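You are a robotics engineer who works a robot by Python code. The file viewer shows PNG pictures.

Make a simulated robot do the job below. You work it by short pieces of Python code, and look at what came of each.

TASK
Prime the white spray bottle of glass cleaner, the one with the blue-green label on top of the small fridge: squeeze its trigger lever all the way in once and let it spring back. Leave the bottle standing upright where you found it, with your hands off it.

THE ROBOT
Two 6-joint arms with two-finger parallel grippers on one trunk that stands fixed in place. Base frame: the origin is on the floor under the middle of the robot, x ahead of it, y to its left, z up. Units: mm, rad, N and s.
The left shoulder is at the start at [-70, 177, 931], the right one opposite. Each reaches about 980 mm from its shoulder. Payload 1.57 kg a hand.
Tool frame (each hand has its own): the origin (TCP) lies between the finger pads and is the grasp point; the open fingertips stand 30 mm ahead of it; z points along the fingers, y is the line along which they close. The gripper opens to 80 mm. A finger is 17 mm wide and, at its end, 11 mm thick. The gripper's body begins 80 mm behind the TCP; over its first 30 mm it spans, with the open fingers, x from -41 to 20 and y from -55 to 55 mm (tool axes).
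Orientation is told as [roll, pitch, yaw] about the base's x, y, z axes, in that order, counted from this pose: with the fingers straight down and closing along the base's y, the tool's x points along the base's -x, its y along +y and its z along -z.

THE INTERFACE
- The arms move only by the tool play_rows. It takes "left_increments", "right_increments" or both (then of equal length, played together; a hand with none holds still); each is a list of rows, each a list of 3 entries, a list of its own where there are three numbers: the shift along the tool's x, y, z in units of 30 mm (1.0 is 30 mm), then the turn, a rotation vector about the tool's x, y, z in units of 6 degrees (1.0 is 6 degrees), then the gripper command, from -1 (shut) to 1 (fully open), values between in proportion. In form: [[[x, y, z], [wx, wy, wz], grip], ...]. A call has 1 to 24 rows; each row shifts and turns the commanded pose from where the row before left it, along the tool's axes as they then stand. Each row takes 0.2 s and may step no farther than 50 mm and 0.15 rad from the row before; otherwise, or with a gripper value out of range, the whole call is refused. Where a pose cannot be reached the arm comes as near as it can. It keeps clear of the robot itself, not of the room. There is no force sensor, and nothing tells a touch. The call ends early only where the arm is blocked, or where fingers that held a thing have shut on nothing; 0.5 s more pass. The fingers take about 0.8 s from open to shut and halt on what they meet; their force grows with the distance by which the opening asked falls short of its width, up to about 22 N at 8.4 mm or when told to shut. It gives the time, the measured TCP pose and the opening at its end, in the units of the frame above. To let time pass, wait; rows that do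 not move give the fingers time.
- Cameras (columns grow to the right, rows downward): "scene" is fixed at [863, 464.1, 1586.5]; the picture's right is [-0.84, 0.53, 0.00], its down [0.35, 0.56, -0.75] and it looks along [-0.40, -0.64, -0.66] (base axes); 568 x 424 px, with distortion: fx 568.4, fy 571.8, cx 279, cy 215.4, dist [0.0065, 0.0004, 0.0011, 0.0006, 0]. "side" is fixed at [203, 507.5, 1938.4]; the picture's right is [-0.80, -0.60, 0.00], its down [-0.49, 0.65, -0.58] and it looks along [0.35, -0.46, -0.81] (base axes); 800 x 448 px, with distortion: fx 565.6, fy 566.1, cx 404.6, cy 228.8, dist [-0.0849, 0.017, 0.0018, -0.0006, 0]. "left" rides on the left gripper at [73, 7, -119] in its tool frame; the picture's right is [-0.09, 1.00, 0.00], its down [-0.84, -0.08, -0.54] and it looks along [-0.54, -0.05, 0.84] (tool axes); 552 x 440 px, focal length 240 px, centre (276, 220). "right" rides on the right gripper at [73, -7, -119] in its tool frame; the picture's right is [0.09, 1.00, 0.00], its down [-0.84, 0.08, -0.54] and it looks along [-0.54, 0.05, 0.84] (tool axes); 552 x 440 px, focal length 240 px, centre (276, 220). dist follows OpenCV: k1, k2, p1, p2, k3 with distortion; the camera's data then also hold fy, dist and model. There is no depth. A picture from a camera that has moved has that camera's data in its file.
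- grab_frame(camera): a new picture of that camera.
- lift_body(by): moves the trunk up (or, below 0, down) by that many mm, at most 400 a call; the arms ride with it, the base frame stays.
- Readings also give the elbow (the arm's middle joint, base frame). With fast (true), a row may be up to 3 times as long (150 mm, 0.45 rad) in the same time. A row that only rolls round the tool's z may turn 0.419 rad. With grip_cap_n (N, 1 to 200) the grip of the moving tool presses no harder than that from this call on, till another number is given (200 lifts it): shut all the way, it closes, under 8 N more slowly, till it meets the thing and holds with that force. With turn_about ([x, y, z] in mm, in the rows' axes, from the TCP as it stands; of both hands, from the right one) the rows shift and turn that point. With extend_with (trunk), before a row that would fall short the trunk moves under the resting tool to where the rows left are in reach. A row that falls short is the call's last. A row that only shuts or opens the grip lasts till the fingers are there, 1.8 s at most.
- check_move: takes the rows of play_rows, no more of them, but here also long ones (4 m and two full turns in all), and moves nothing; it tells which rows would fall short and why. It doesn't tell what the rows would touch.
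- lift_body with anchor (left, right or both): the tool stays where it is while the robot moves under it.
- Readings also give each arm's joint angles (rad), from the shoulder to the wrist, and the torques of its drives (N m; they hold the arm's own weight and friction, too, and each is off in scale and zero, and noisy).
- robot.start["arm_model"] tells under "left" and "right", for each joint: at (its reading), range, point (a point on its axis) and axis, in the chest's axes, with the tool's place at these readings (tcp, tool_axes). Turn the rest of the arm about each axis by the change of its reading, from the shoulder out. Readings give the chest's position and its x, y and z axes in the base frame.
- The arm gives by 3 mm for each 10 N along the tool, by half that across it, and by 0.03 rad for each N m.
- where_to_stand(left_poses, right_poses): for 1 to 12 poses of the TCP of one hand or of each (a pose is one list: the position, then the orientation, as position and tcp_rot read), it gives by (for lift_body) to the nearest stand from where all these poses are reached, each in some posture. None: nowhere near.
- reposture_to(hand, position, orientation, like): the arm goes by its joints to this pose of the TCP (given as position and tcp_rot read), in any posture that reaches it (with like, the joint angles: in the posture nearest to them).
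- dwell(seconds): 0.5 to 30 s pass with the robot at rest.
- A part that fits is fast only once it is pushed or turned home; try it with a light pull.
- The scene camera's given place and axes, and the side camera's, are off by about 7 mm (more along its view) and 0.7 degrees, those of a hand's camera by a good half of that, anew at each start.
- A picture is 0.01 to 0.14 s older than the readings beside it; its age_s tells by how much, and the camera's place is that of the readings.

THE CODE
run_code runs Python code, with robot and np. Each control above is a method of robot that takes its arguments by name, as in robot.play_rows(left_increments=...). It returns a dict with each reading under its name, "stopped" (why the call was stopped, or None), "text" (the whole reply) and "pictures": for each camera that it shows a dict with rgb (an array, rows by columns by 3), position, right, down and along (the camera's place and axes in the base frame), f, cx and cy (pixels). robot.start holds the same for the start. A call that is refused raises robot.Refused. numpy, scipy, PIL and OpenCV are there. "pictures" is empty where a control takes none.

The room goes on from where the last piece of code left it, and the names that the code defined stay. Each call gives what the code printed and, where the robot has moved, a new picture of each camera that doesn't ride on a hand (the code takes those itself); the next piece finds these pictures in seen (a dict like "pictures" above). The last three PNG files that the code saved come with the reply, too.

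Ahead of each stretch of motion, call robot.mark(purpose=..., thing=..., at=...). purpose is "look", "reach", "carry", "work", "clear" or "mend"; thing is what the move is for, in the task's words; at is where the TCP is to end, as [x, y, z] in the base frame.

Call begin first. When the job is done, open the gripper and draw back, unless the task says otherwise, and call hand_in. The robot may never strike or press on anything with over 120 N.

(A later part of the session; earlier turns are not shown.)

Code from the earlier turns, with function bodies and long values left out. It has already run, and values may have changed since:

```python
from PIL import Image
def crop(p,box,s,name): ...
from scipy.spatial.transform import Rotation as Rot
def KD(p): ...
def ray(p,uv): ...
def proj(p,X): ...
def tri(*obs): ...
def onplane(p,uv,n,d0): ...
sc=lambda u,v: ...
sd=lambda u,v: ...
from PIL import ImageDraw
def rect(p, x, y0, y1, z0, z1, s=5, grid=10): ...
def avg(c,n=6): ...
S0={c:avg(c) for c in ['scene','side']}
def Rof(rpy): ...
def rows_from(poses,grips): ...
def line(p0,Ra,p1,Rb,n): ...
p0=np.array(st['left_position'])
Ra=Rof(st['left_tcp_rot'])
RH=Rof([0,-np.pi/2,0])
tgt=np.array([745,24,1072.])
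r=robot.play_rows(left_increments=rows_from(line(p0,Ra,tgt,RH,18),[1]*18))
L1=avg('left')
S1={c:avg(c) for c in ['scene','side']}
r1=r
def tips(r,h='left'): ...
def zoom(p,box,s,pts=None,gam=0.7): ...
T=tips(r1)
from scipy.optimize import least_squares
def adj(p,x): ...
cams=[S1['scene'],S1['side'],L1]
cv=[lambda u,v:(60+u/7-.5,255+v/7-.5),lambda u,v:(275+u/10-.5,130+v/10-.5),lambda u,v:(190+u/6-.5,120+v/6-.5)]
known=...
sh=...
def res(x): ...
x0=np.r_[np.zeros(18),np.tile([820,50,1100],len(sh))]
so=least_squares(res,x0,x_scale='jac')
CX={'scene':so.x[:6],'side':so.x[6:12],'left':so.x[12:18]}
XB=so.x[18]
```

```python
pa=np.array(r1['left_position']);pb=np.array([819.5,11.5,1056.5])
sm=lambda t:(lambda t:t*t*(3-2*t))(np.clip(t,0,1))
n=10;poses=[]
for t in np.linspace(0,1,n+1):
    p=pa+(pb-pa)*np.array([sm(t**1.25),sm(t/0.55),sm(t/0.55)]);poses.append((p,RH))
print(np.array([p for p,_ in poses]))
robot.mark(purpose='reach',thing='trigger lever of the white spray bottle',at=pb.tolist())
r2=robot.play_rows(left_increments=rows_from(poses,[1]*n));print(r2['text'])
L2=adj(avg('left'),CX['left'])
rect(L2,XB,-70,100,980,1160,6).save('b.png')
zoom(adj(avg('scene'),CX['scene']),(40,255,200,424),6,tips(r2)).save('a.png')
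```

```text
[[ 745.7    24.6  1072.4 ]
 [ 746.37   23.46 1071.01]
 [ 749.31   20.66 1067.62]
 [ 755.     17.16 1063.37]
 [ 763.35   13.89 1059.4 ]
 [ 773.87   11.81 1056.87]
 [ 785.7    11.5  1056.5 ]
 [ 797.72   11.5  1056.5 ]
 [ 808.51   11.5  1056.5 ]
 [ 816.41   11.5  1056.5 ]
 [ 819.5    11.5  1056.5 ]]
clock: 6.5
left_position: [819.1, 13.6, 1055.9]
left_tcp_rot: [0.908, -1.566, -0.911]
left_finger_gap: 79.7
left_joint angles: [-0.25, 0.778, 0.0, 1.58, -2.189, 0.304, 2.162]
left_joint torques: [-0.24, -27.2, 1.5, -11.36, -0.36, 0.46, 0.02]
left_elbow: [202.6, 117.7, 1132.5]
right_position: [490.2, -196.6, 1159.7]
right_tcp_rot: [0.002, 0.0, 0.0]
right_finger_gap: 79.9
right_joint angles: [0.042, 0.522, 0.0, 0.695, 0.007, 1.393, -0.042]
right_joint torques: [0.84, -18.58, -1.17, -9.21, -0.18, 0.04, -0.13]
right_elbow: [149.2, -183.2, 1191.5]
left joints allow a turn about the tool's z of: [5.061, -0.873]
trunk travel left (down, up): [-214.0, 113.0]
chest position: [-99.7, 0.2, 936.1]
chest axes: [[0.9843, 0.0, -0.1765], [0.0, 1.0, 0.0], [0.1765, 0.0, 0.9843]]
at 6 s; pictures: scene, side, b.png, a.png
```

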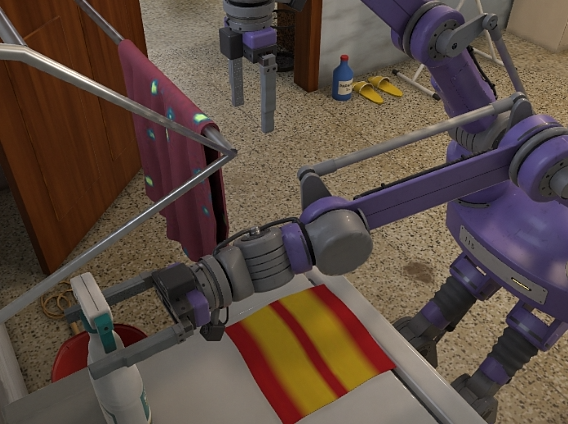

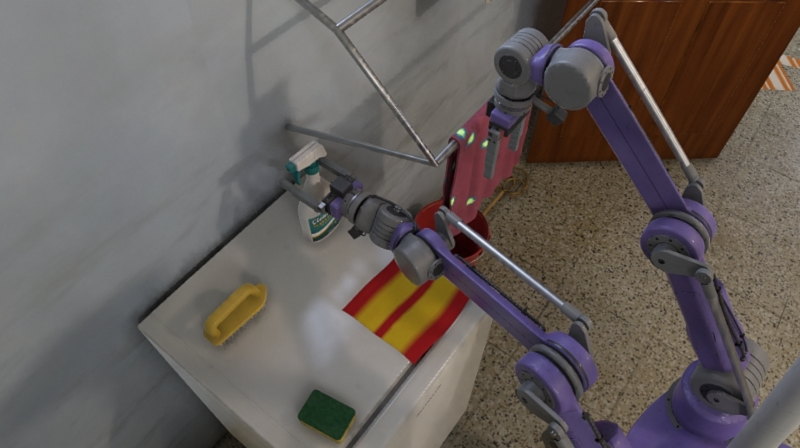

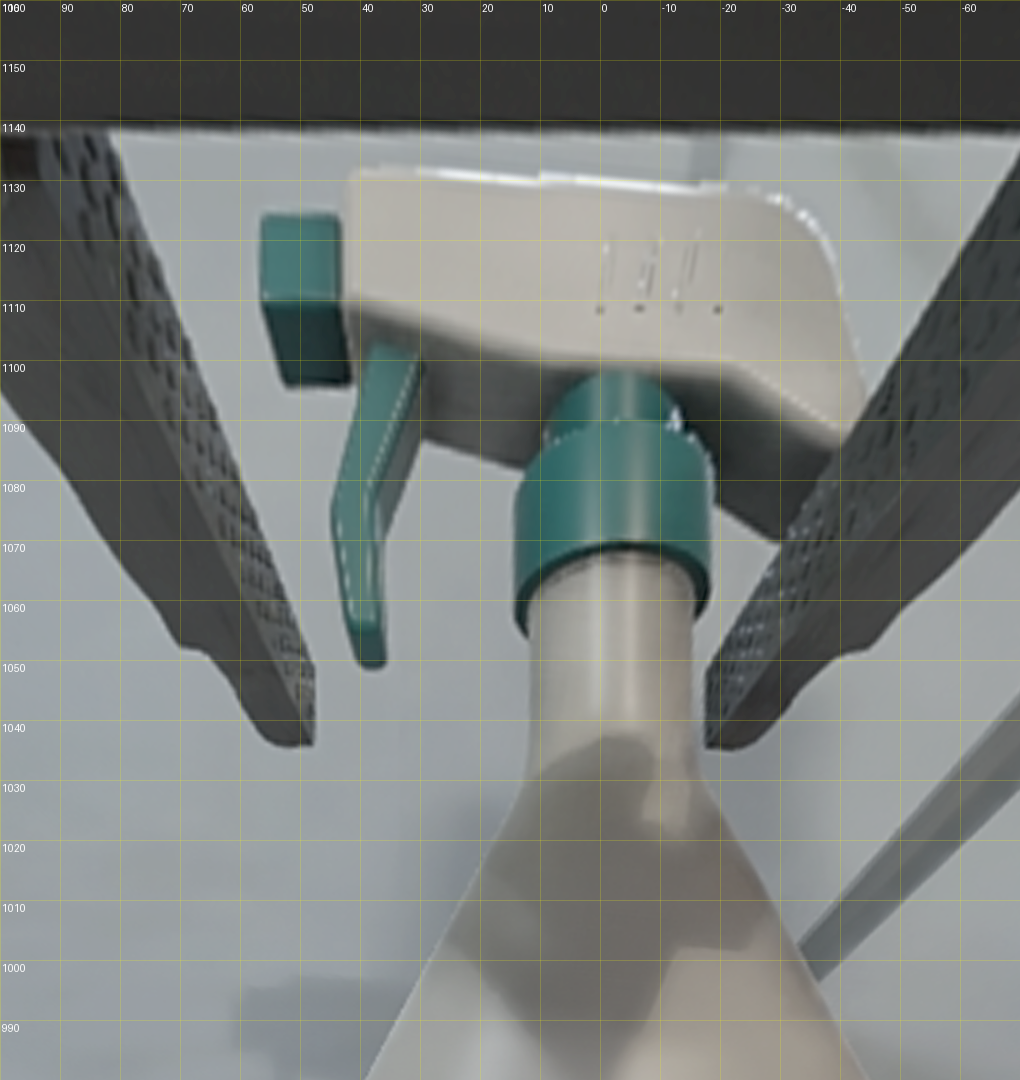

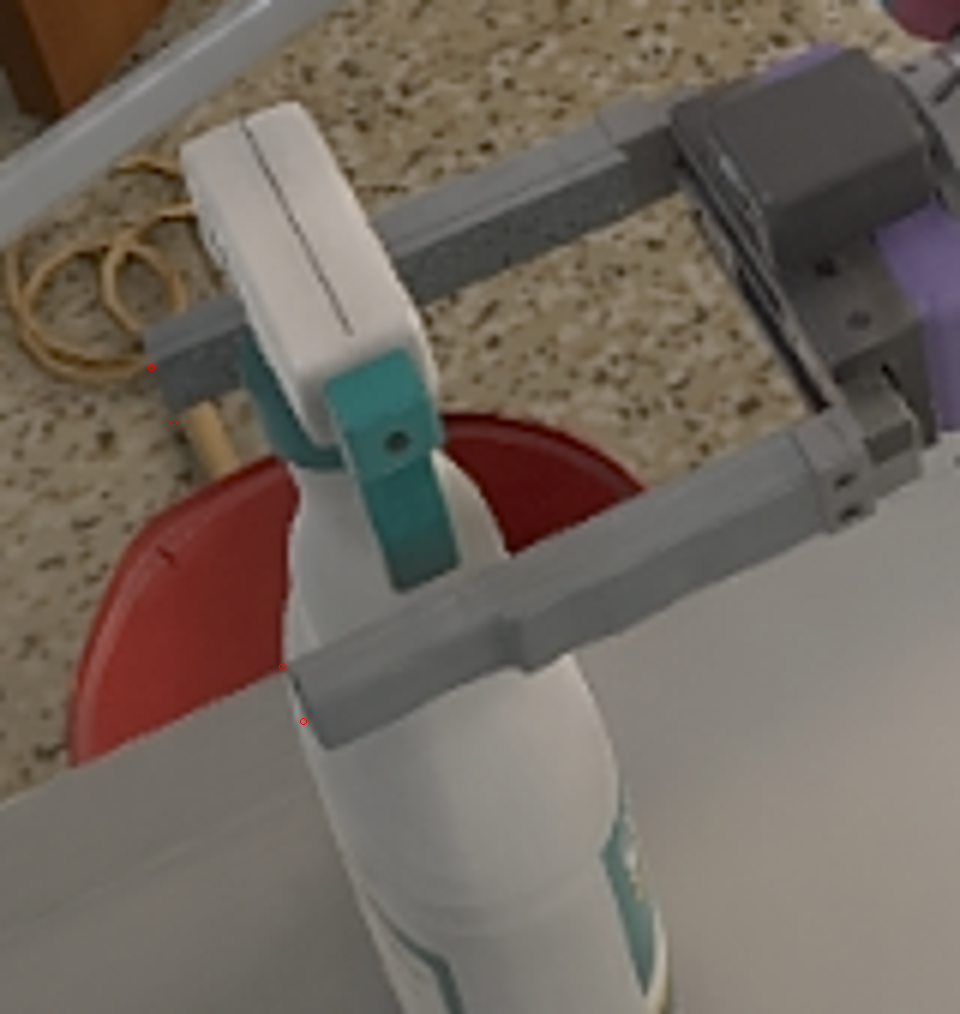

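```python
G=lambda gap:float(np.clip(gap/40-1,-1,1))
def rel(steps):
    return [[(RH.T@np.array(d,float)/30).tolist(),[0,0,0],G(g)] for d,g in steps]
def brief(r): print({k:r[k] for k in ['clock','stopped','left_position','left_finger_gap','left_joint torques']})
robot.mark(purpose='work',thing='trigger lever of the white spray bottle',at=[819.5,4,1057])
r3=robot.play_rows(left_increments=rel([([0,-.5,.5],73),([0,-.5,.5],66),([0,-.5,0],61),([0,-1,0],56.5),([0,-1.8,0],52)]));brief(r3)
L3=adj(avg('left'),CX['left'])
rect(L3,XB,-70,100,980,1160,6).save('b.png')
zoom(adj(avg('scene'),CX['scene']),(40,255,200,424),6,tips(r3)).save('a.png')
```

```text
{'clock': 8.4, 'stopped': None, 'left_position': [820.3, 8.1, 1055.1], 'left_finger_gap': 54.4, 'left_joint torques': [-0.97, -27.09, 1.37, -11.76, -0.39, 0.55, -0.13]}
at 8 s; pictures: scene, side, b.png, a.png
```

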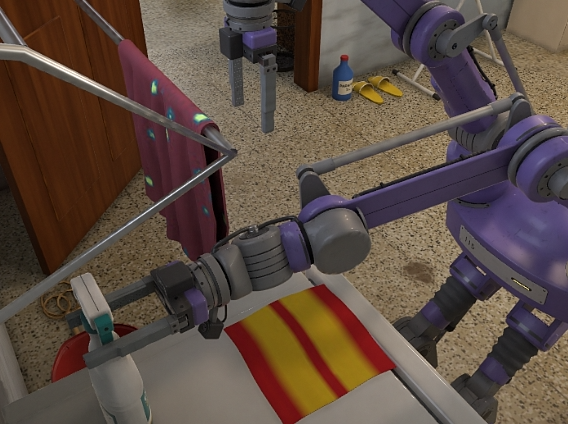

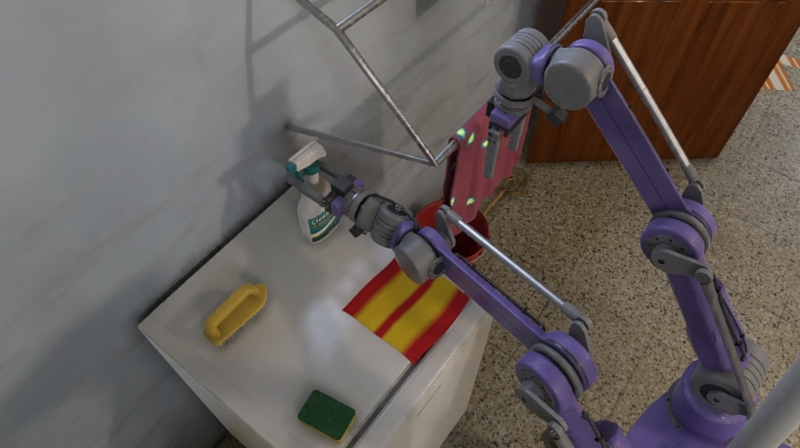

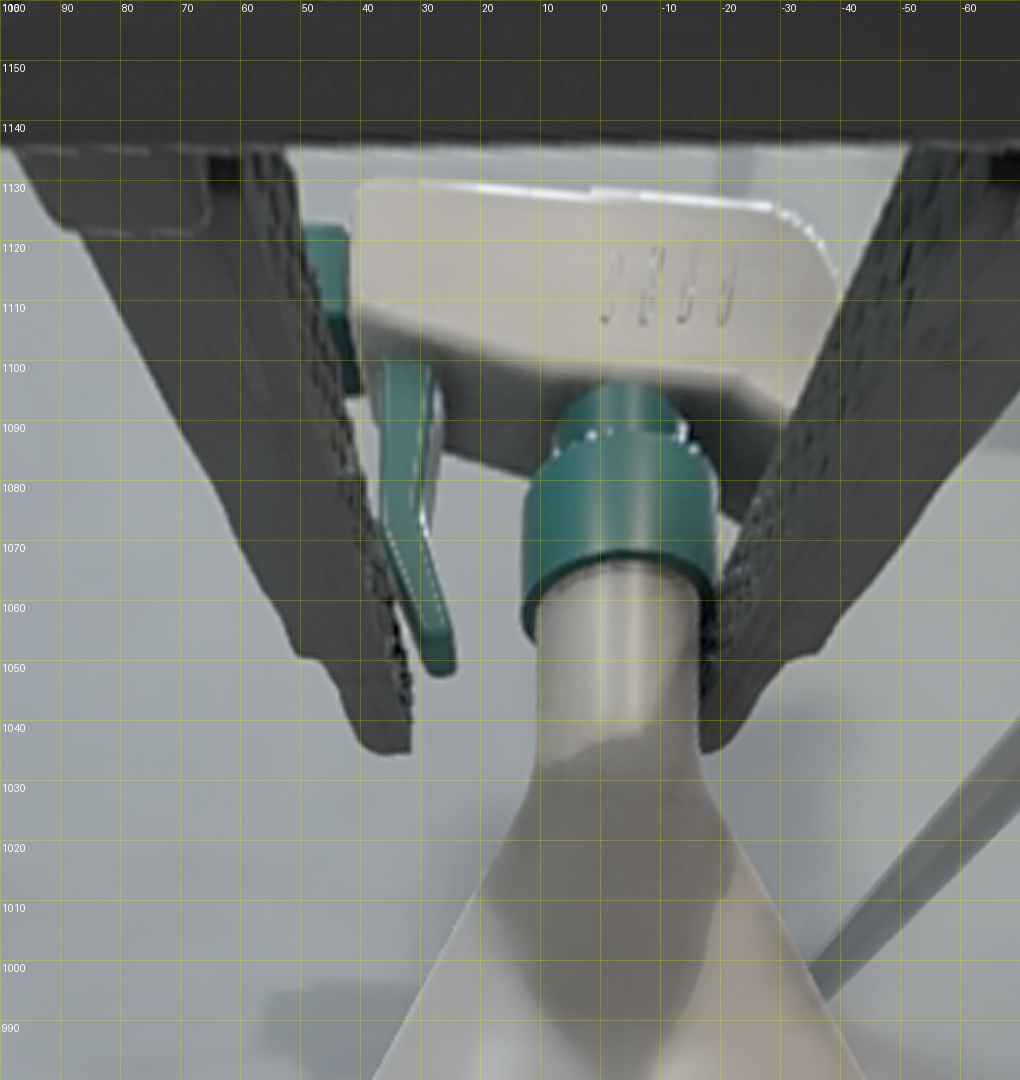

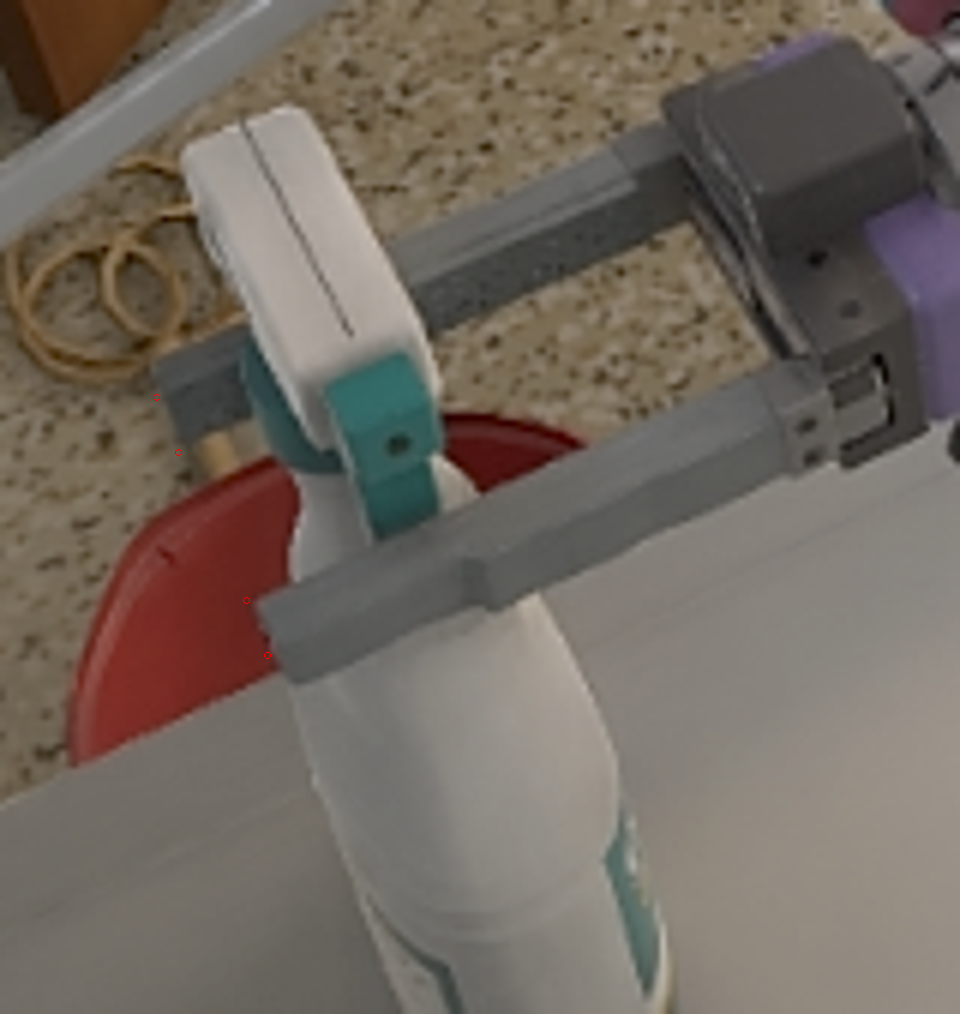

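```python
r4=robot.play_rows(left_increments=rel([([0,-1.3,0],47.5),([0,-1.3,0],43),([0,-.6,0],38),([0,0,0],30)]));brief(r4)
L4=adj(avg('left'),CX['left'])
rect(L4,XB,-70,100,980,1160,6).save('b.png')
zoom(adj(avg('scene'),CX['scene']),(40,255,200,424),6,tips(r4)).save('a.png')
```

```text
{'clock': 9.8, 'stopped': None, 'left_position': [820.2, 6.6, 1056.1], 'left_finger_gap': 50.2, 'left_joint torques': [-0.72, -28.39, 1.42, -13.14, -0.59, 0.97, -0.14]}
at 10 s; pictures: scene, side, b.png, a.png
```

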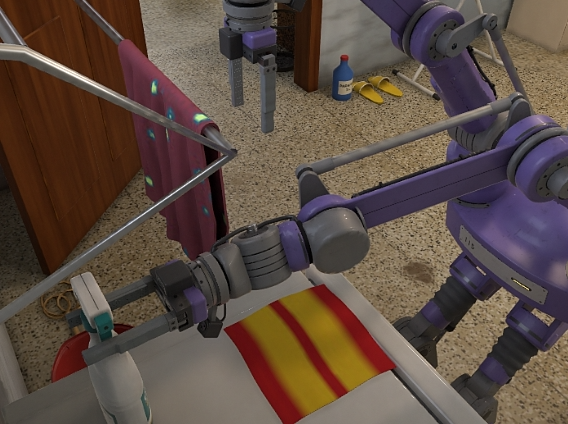

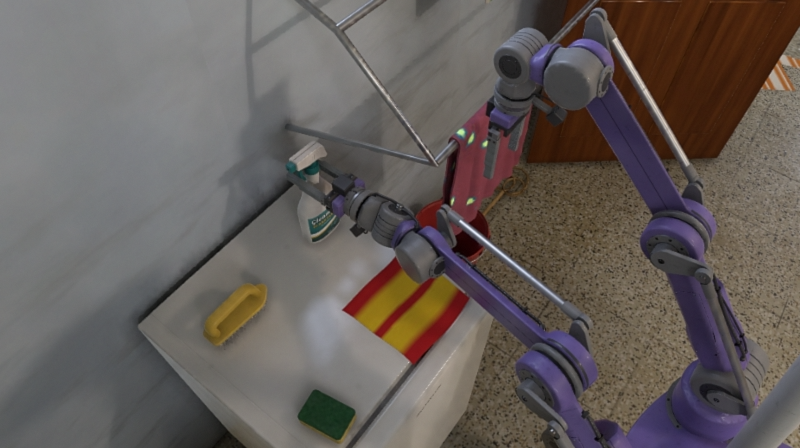

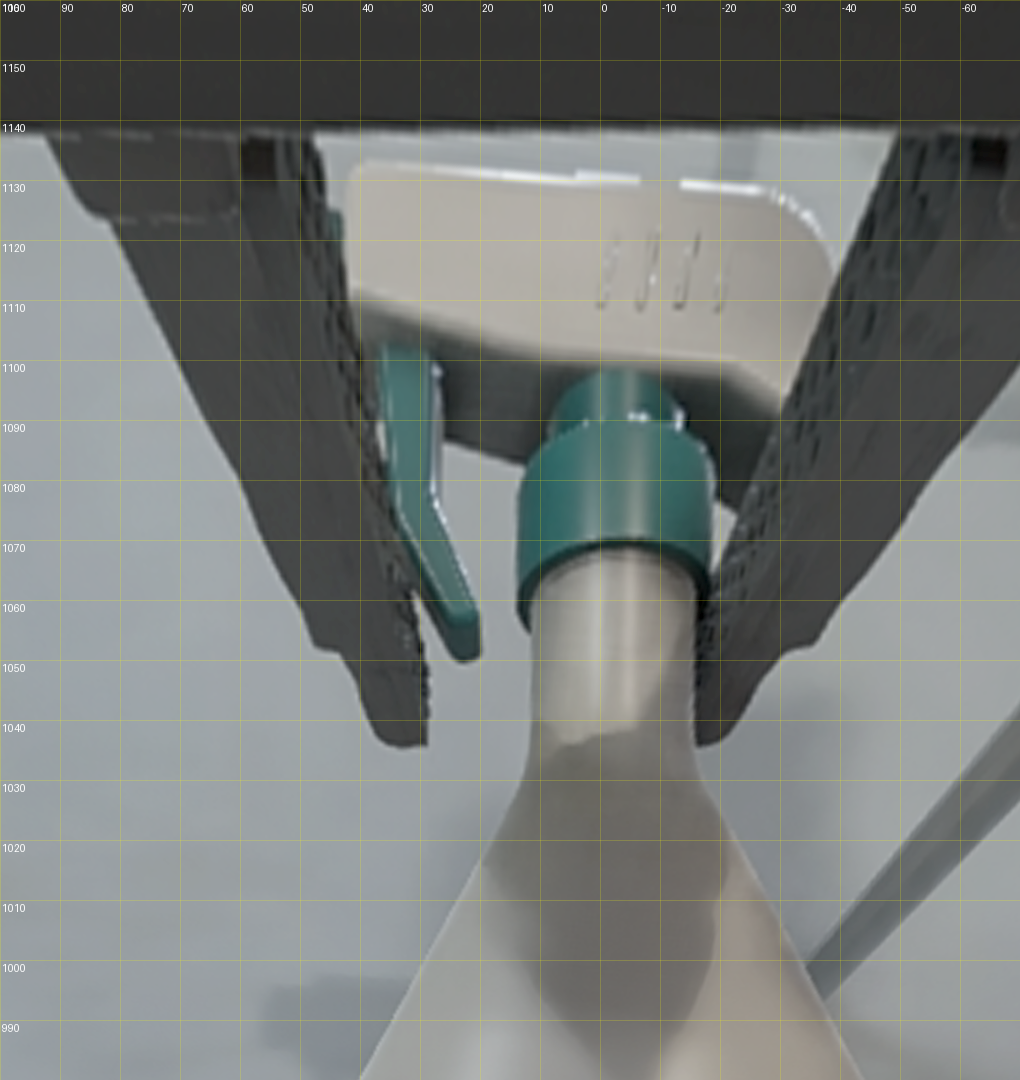

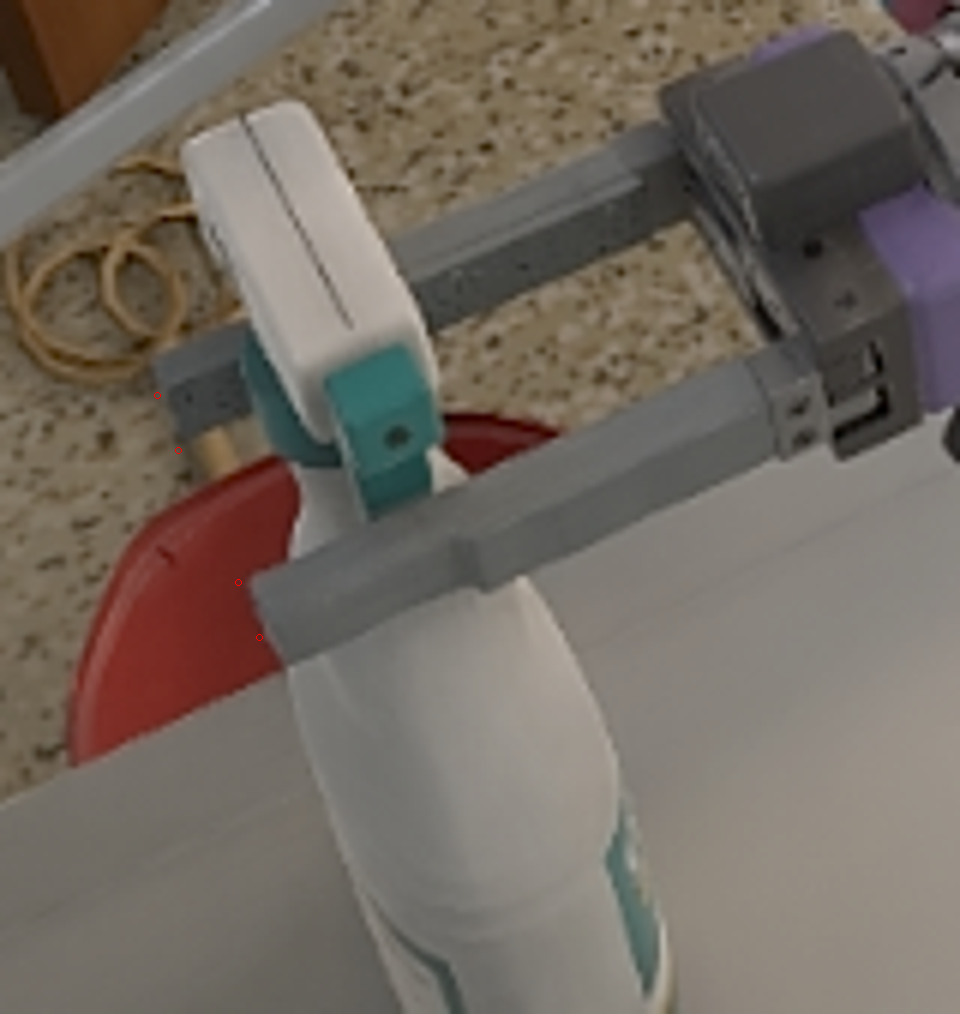

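```python
import time
for i in range(3):
    q=robot.grab_frame(camera='left');print(q.get('clock'),q.get('left_finger_gap'));time.sleep(.5)
L5=adj(avg('left'),CX['left'])
print(np.abs(L5['rgb'].astype(int)-L4['rgb']).mean())
ims=[rect(L,813.5,-30,60,1030,1120,5) for L in (L2,L3,L5)]
Image.fromarray(np.hstack([np.array(i) for i in ims])).save('a.png')
```

```text
None None
None None
None None
1.144875384277558
at 10 s; pictures: a.png
```

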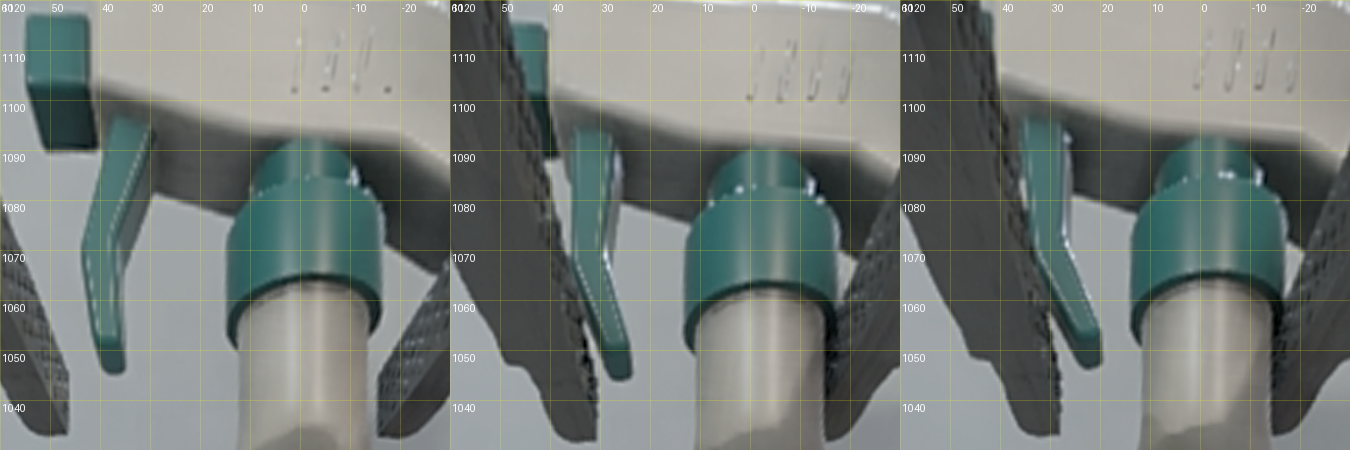

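```python
robot.mark(purpose='clear',thing='trigger lever of the white spray bottle',at=[820,12.5,1056])
r5=robot.play_rows(left_increments=rel([([0,.6,-.3],43),([0,1.2,-.4],49),([0,2.2,-.3],55),([0,2.2,0],61),([0,.8,0],70),([0,0,0],80)]));brief(r5)
L6=adj(avg('left',3),CX['left'])
rect(L6,XB,-70,100,980,1160,6).save('b.png')
zoom(adj(avg('scene',3),CX['scene']),(40,255,200,424),6,tips(r5)).save('a.png')
```

```text
{'clock': 12.2, 'stopped': None, 'left_position': [818.5, 12.6, 1055.4], 'left_finger_gap': 79.9, 'left_joint torques': [0.37, -26.28, 1.73, -11.47, -0.33, 0.61, -0.04]}
at 12 s; pictures: scene, side, b.png, a.png
```

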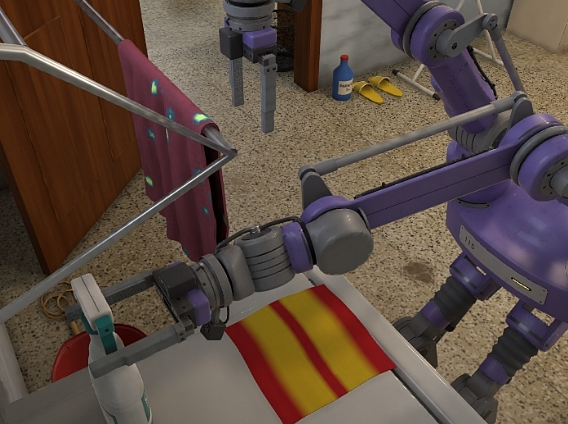

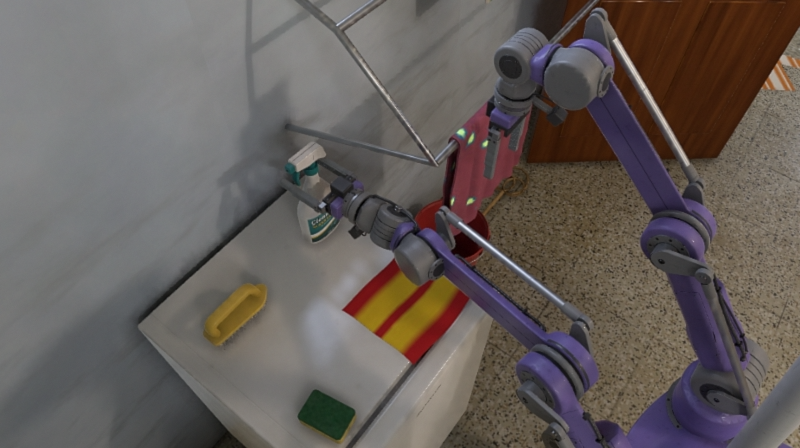

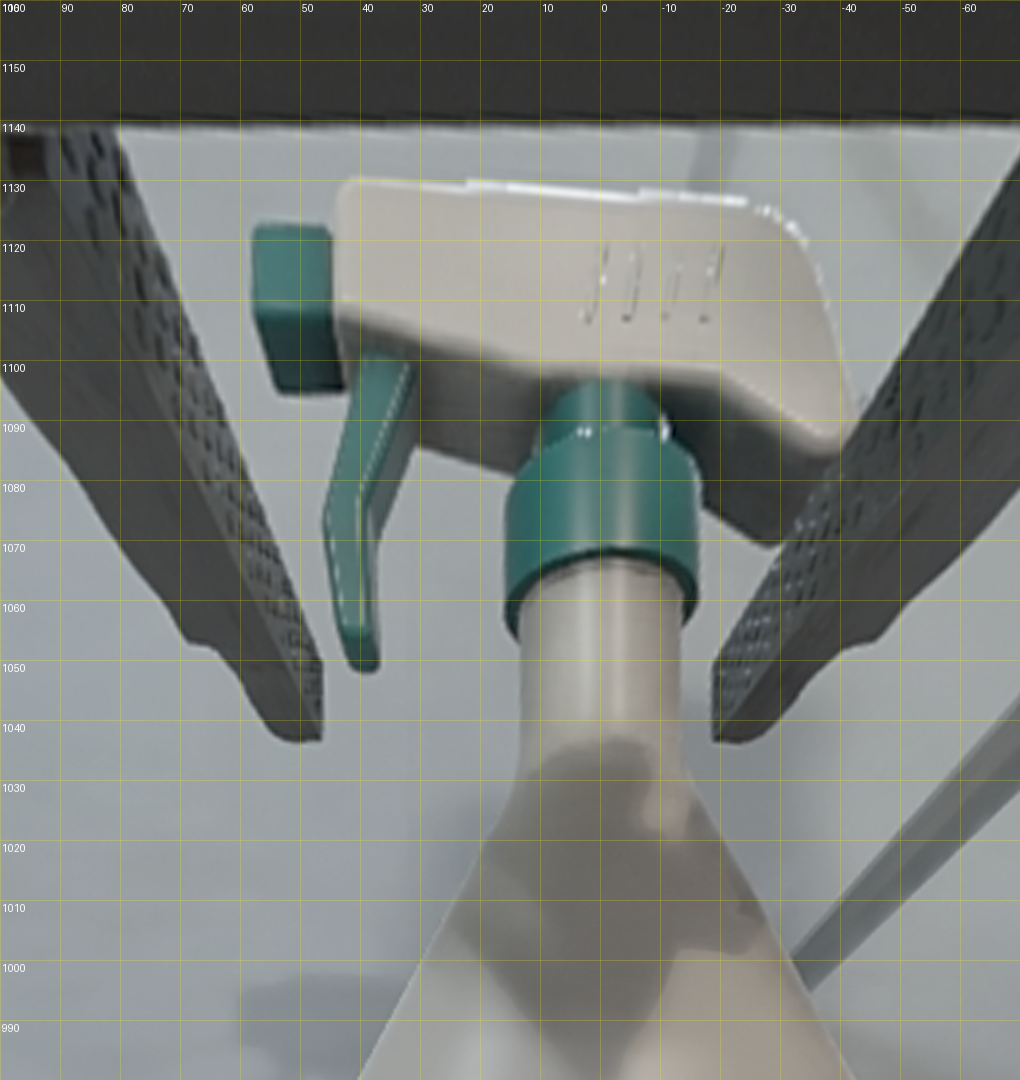

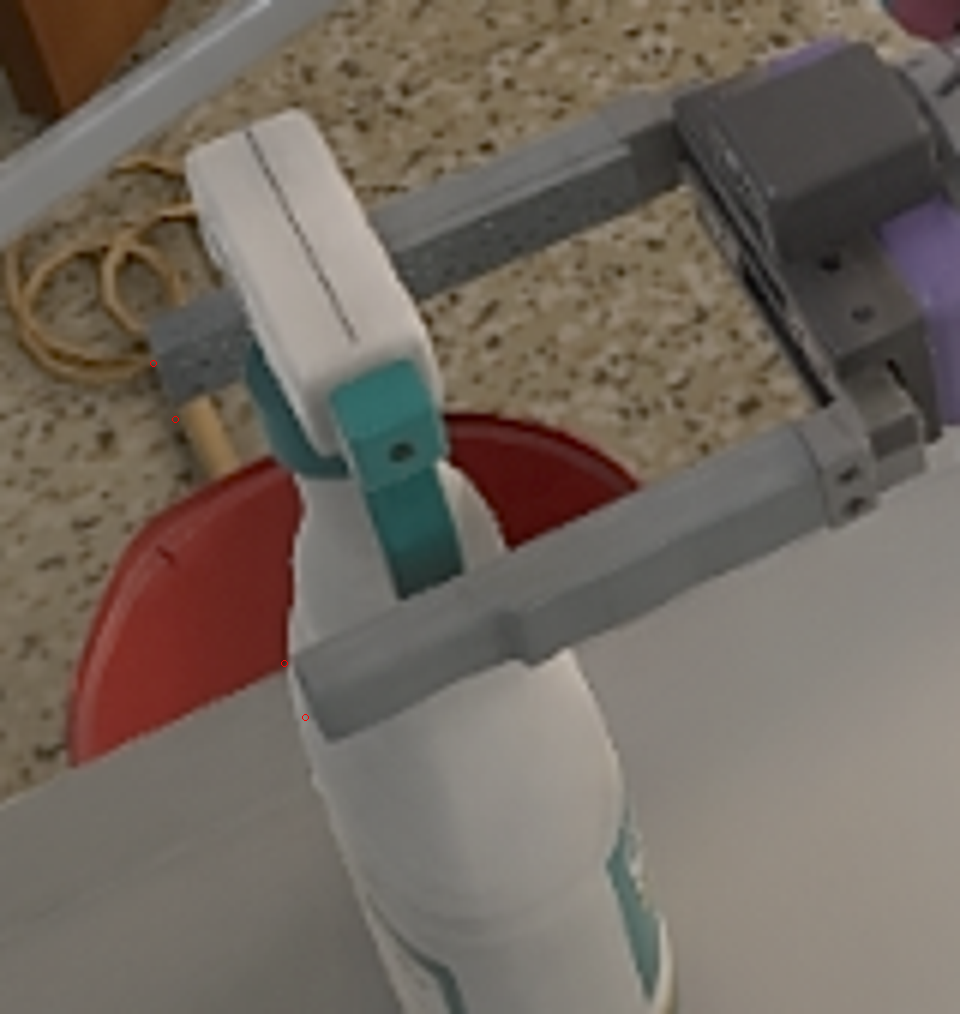

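```python
pa=np.array(r5['left_position']);pb=np.array([670,35,1062.])
n=8;poses=[(pa+(pb-pa)*np.array([sm(t),sm((t-.35)/.65),sm((t-.35)/.65)]),RH) for t in np.linspace(0,1,n+1)]
rows=rows_from(poses,[1]*n)
c=robot.check_move(left_increments=rows)['text'];print(c)
if 'every row is in reach' in c:
    robot.mark(purpose='clear',thing='white spray bottle',at=pb.tolist())
    r6=robot.play_rows(left_increments=rows);brief(r6)
    E={c:avg(c,3) for c in ['scene','side']}
    rect(adj(avg('left',3),CX['left']),XB,-70,100,980,1160,4).save('b.png')
    Image.fromarray(np.hstack([np.array(zoom(s['side'],(270,130,360,250),6)) for s in (S0,E)])).save('a.png')
```

```text
every row is in reach
{'clock': 14.3, 'stopped': None, 'left_position': [668.3, 34.2, 1062.6], 'left_finger_gap': 79.9, 'left_joint torques': [-0.28, -20.0, 1.99, -10.58, -0.22, 0.57, -0.14]}
at 14 s; pictures: scene, side, b.png, a.png
```

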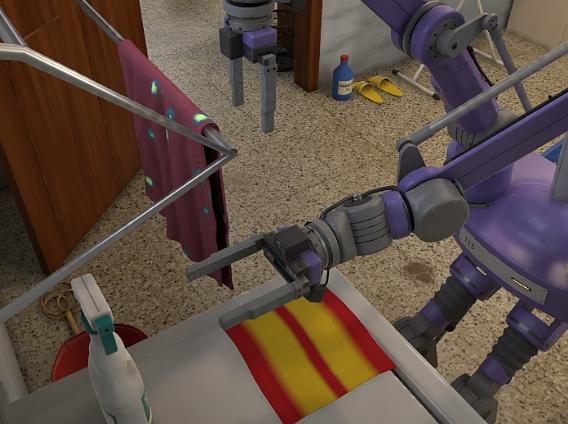

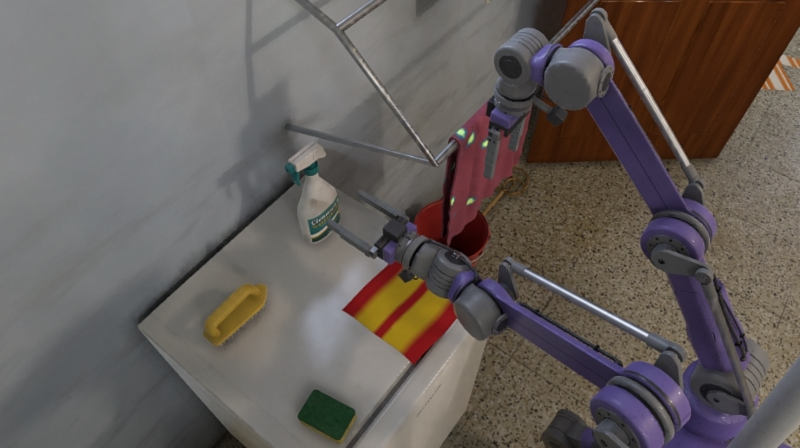

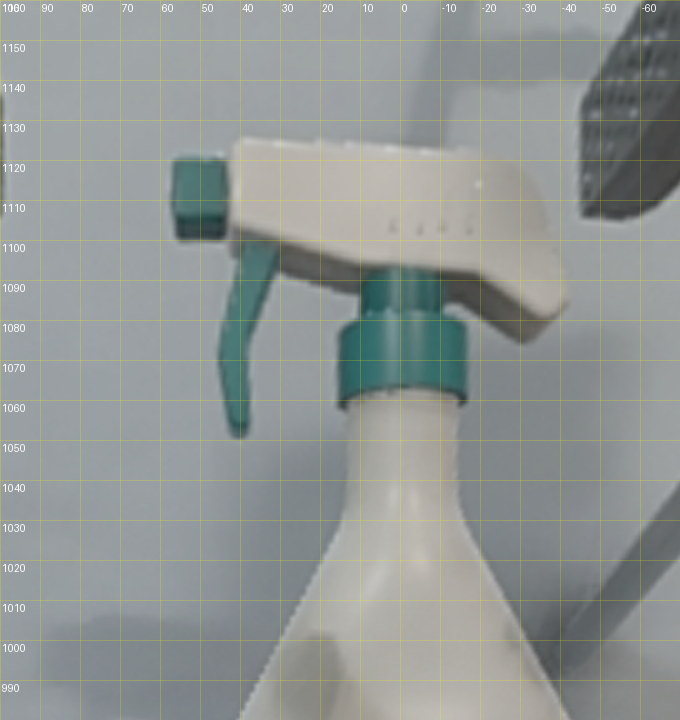

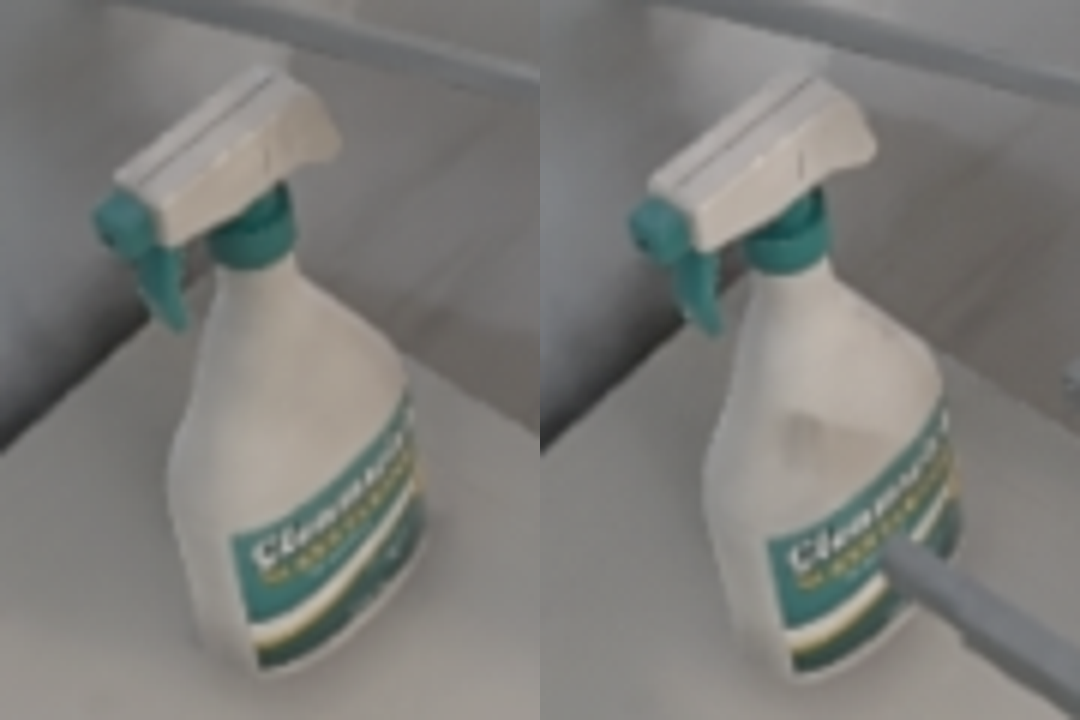

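Request:
hand_in()

```text
Handed in.
```

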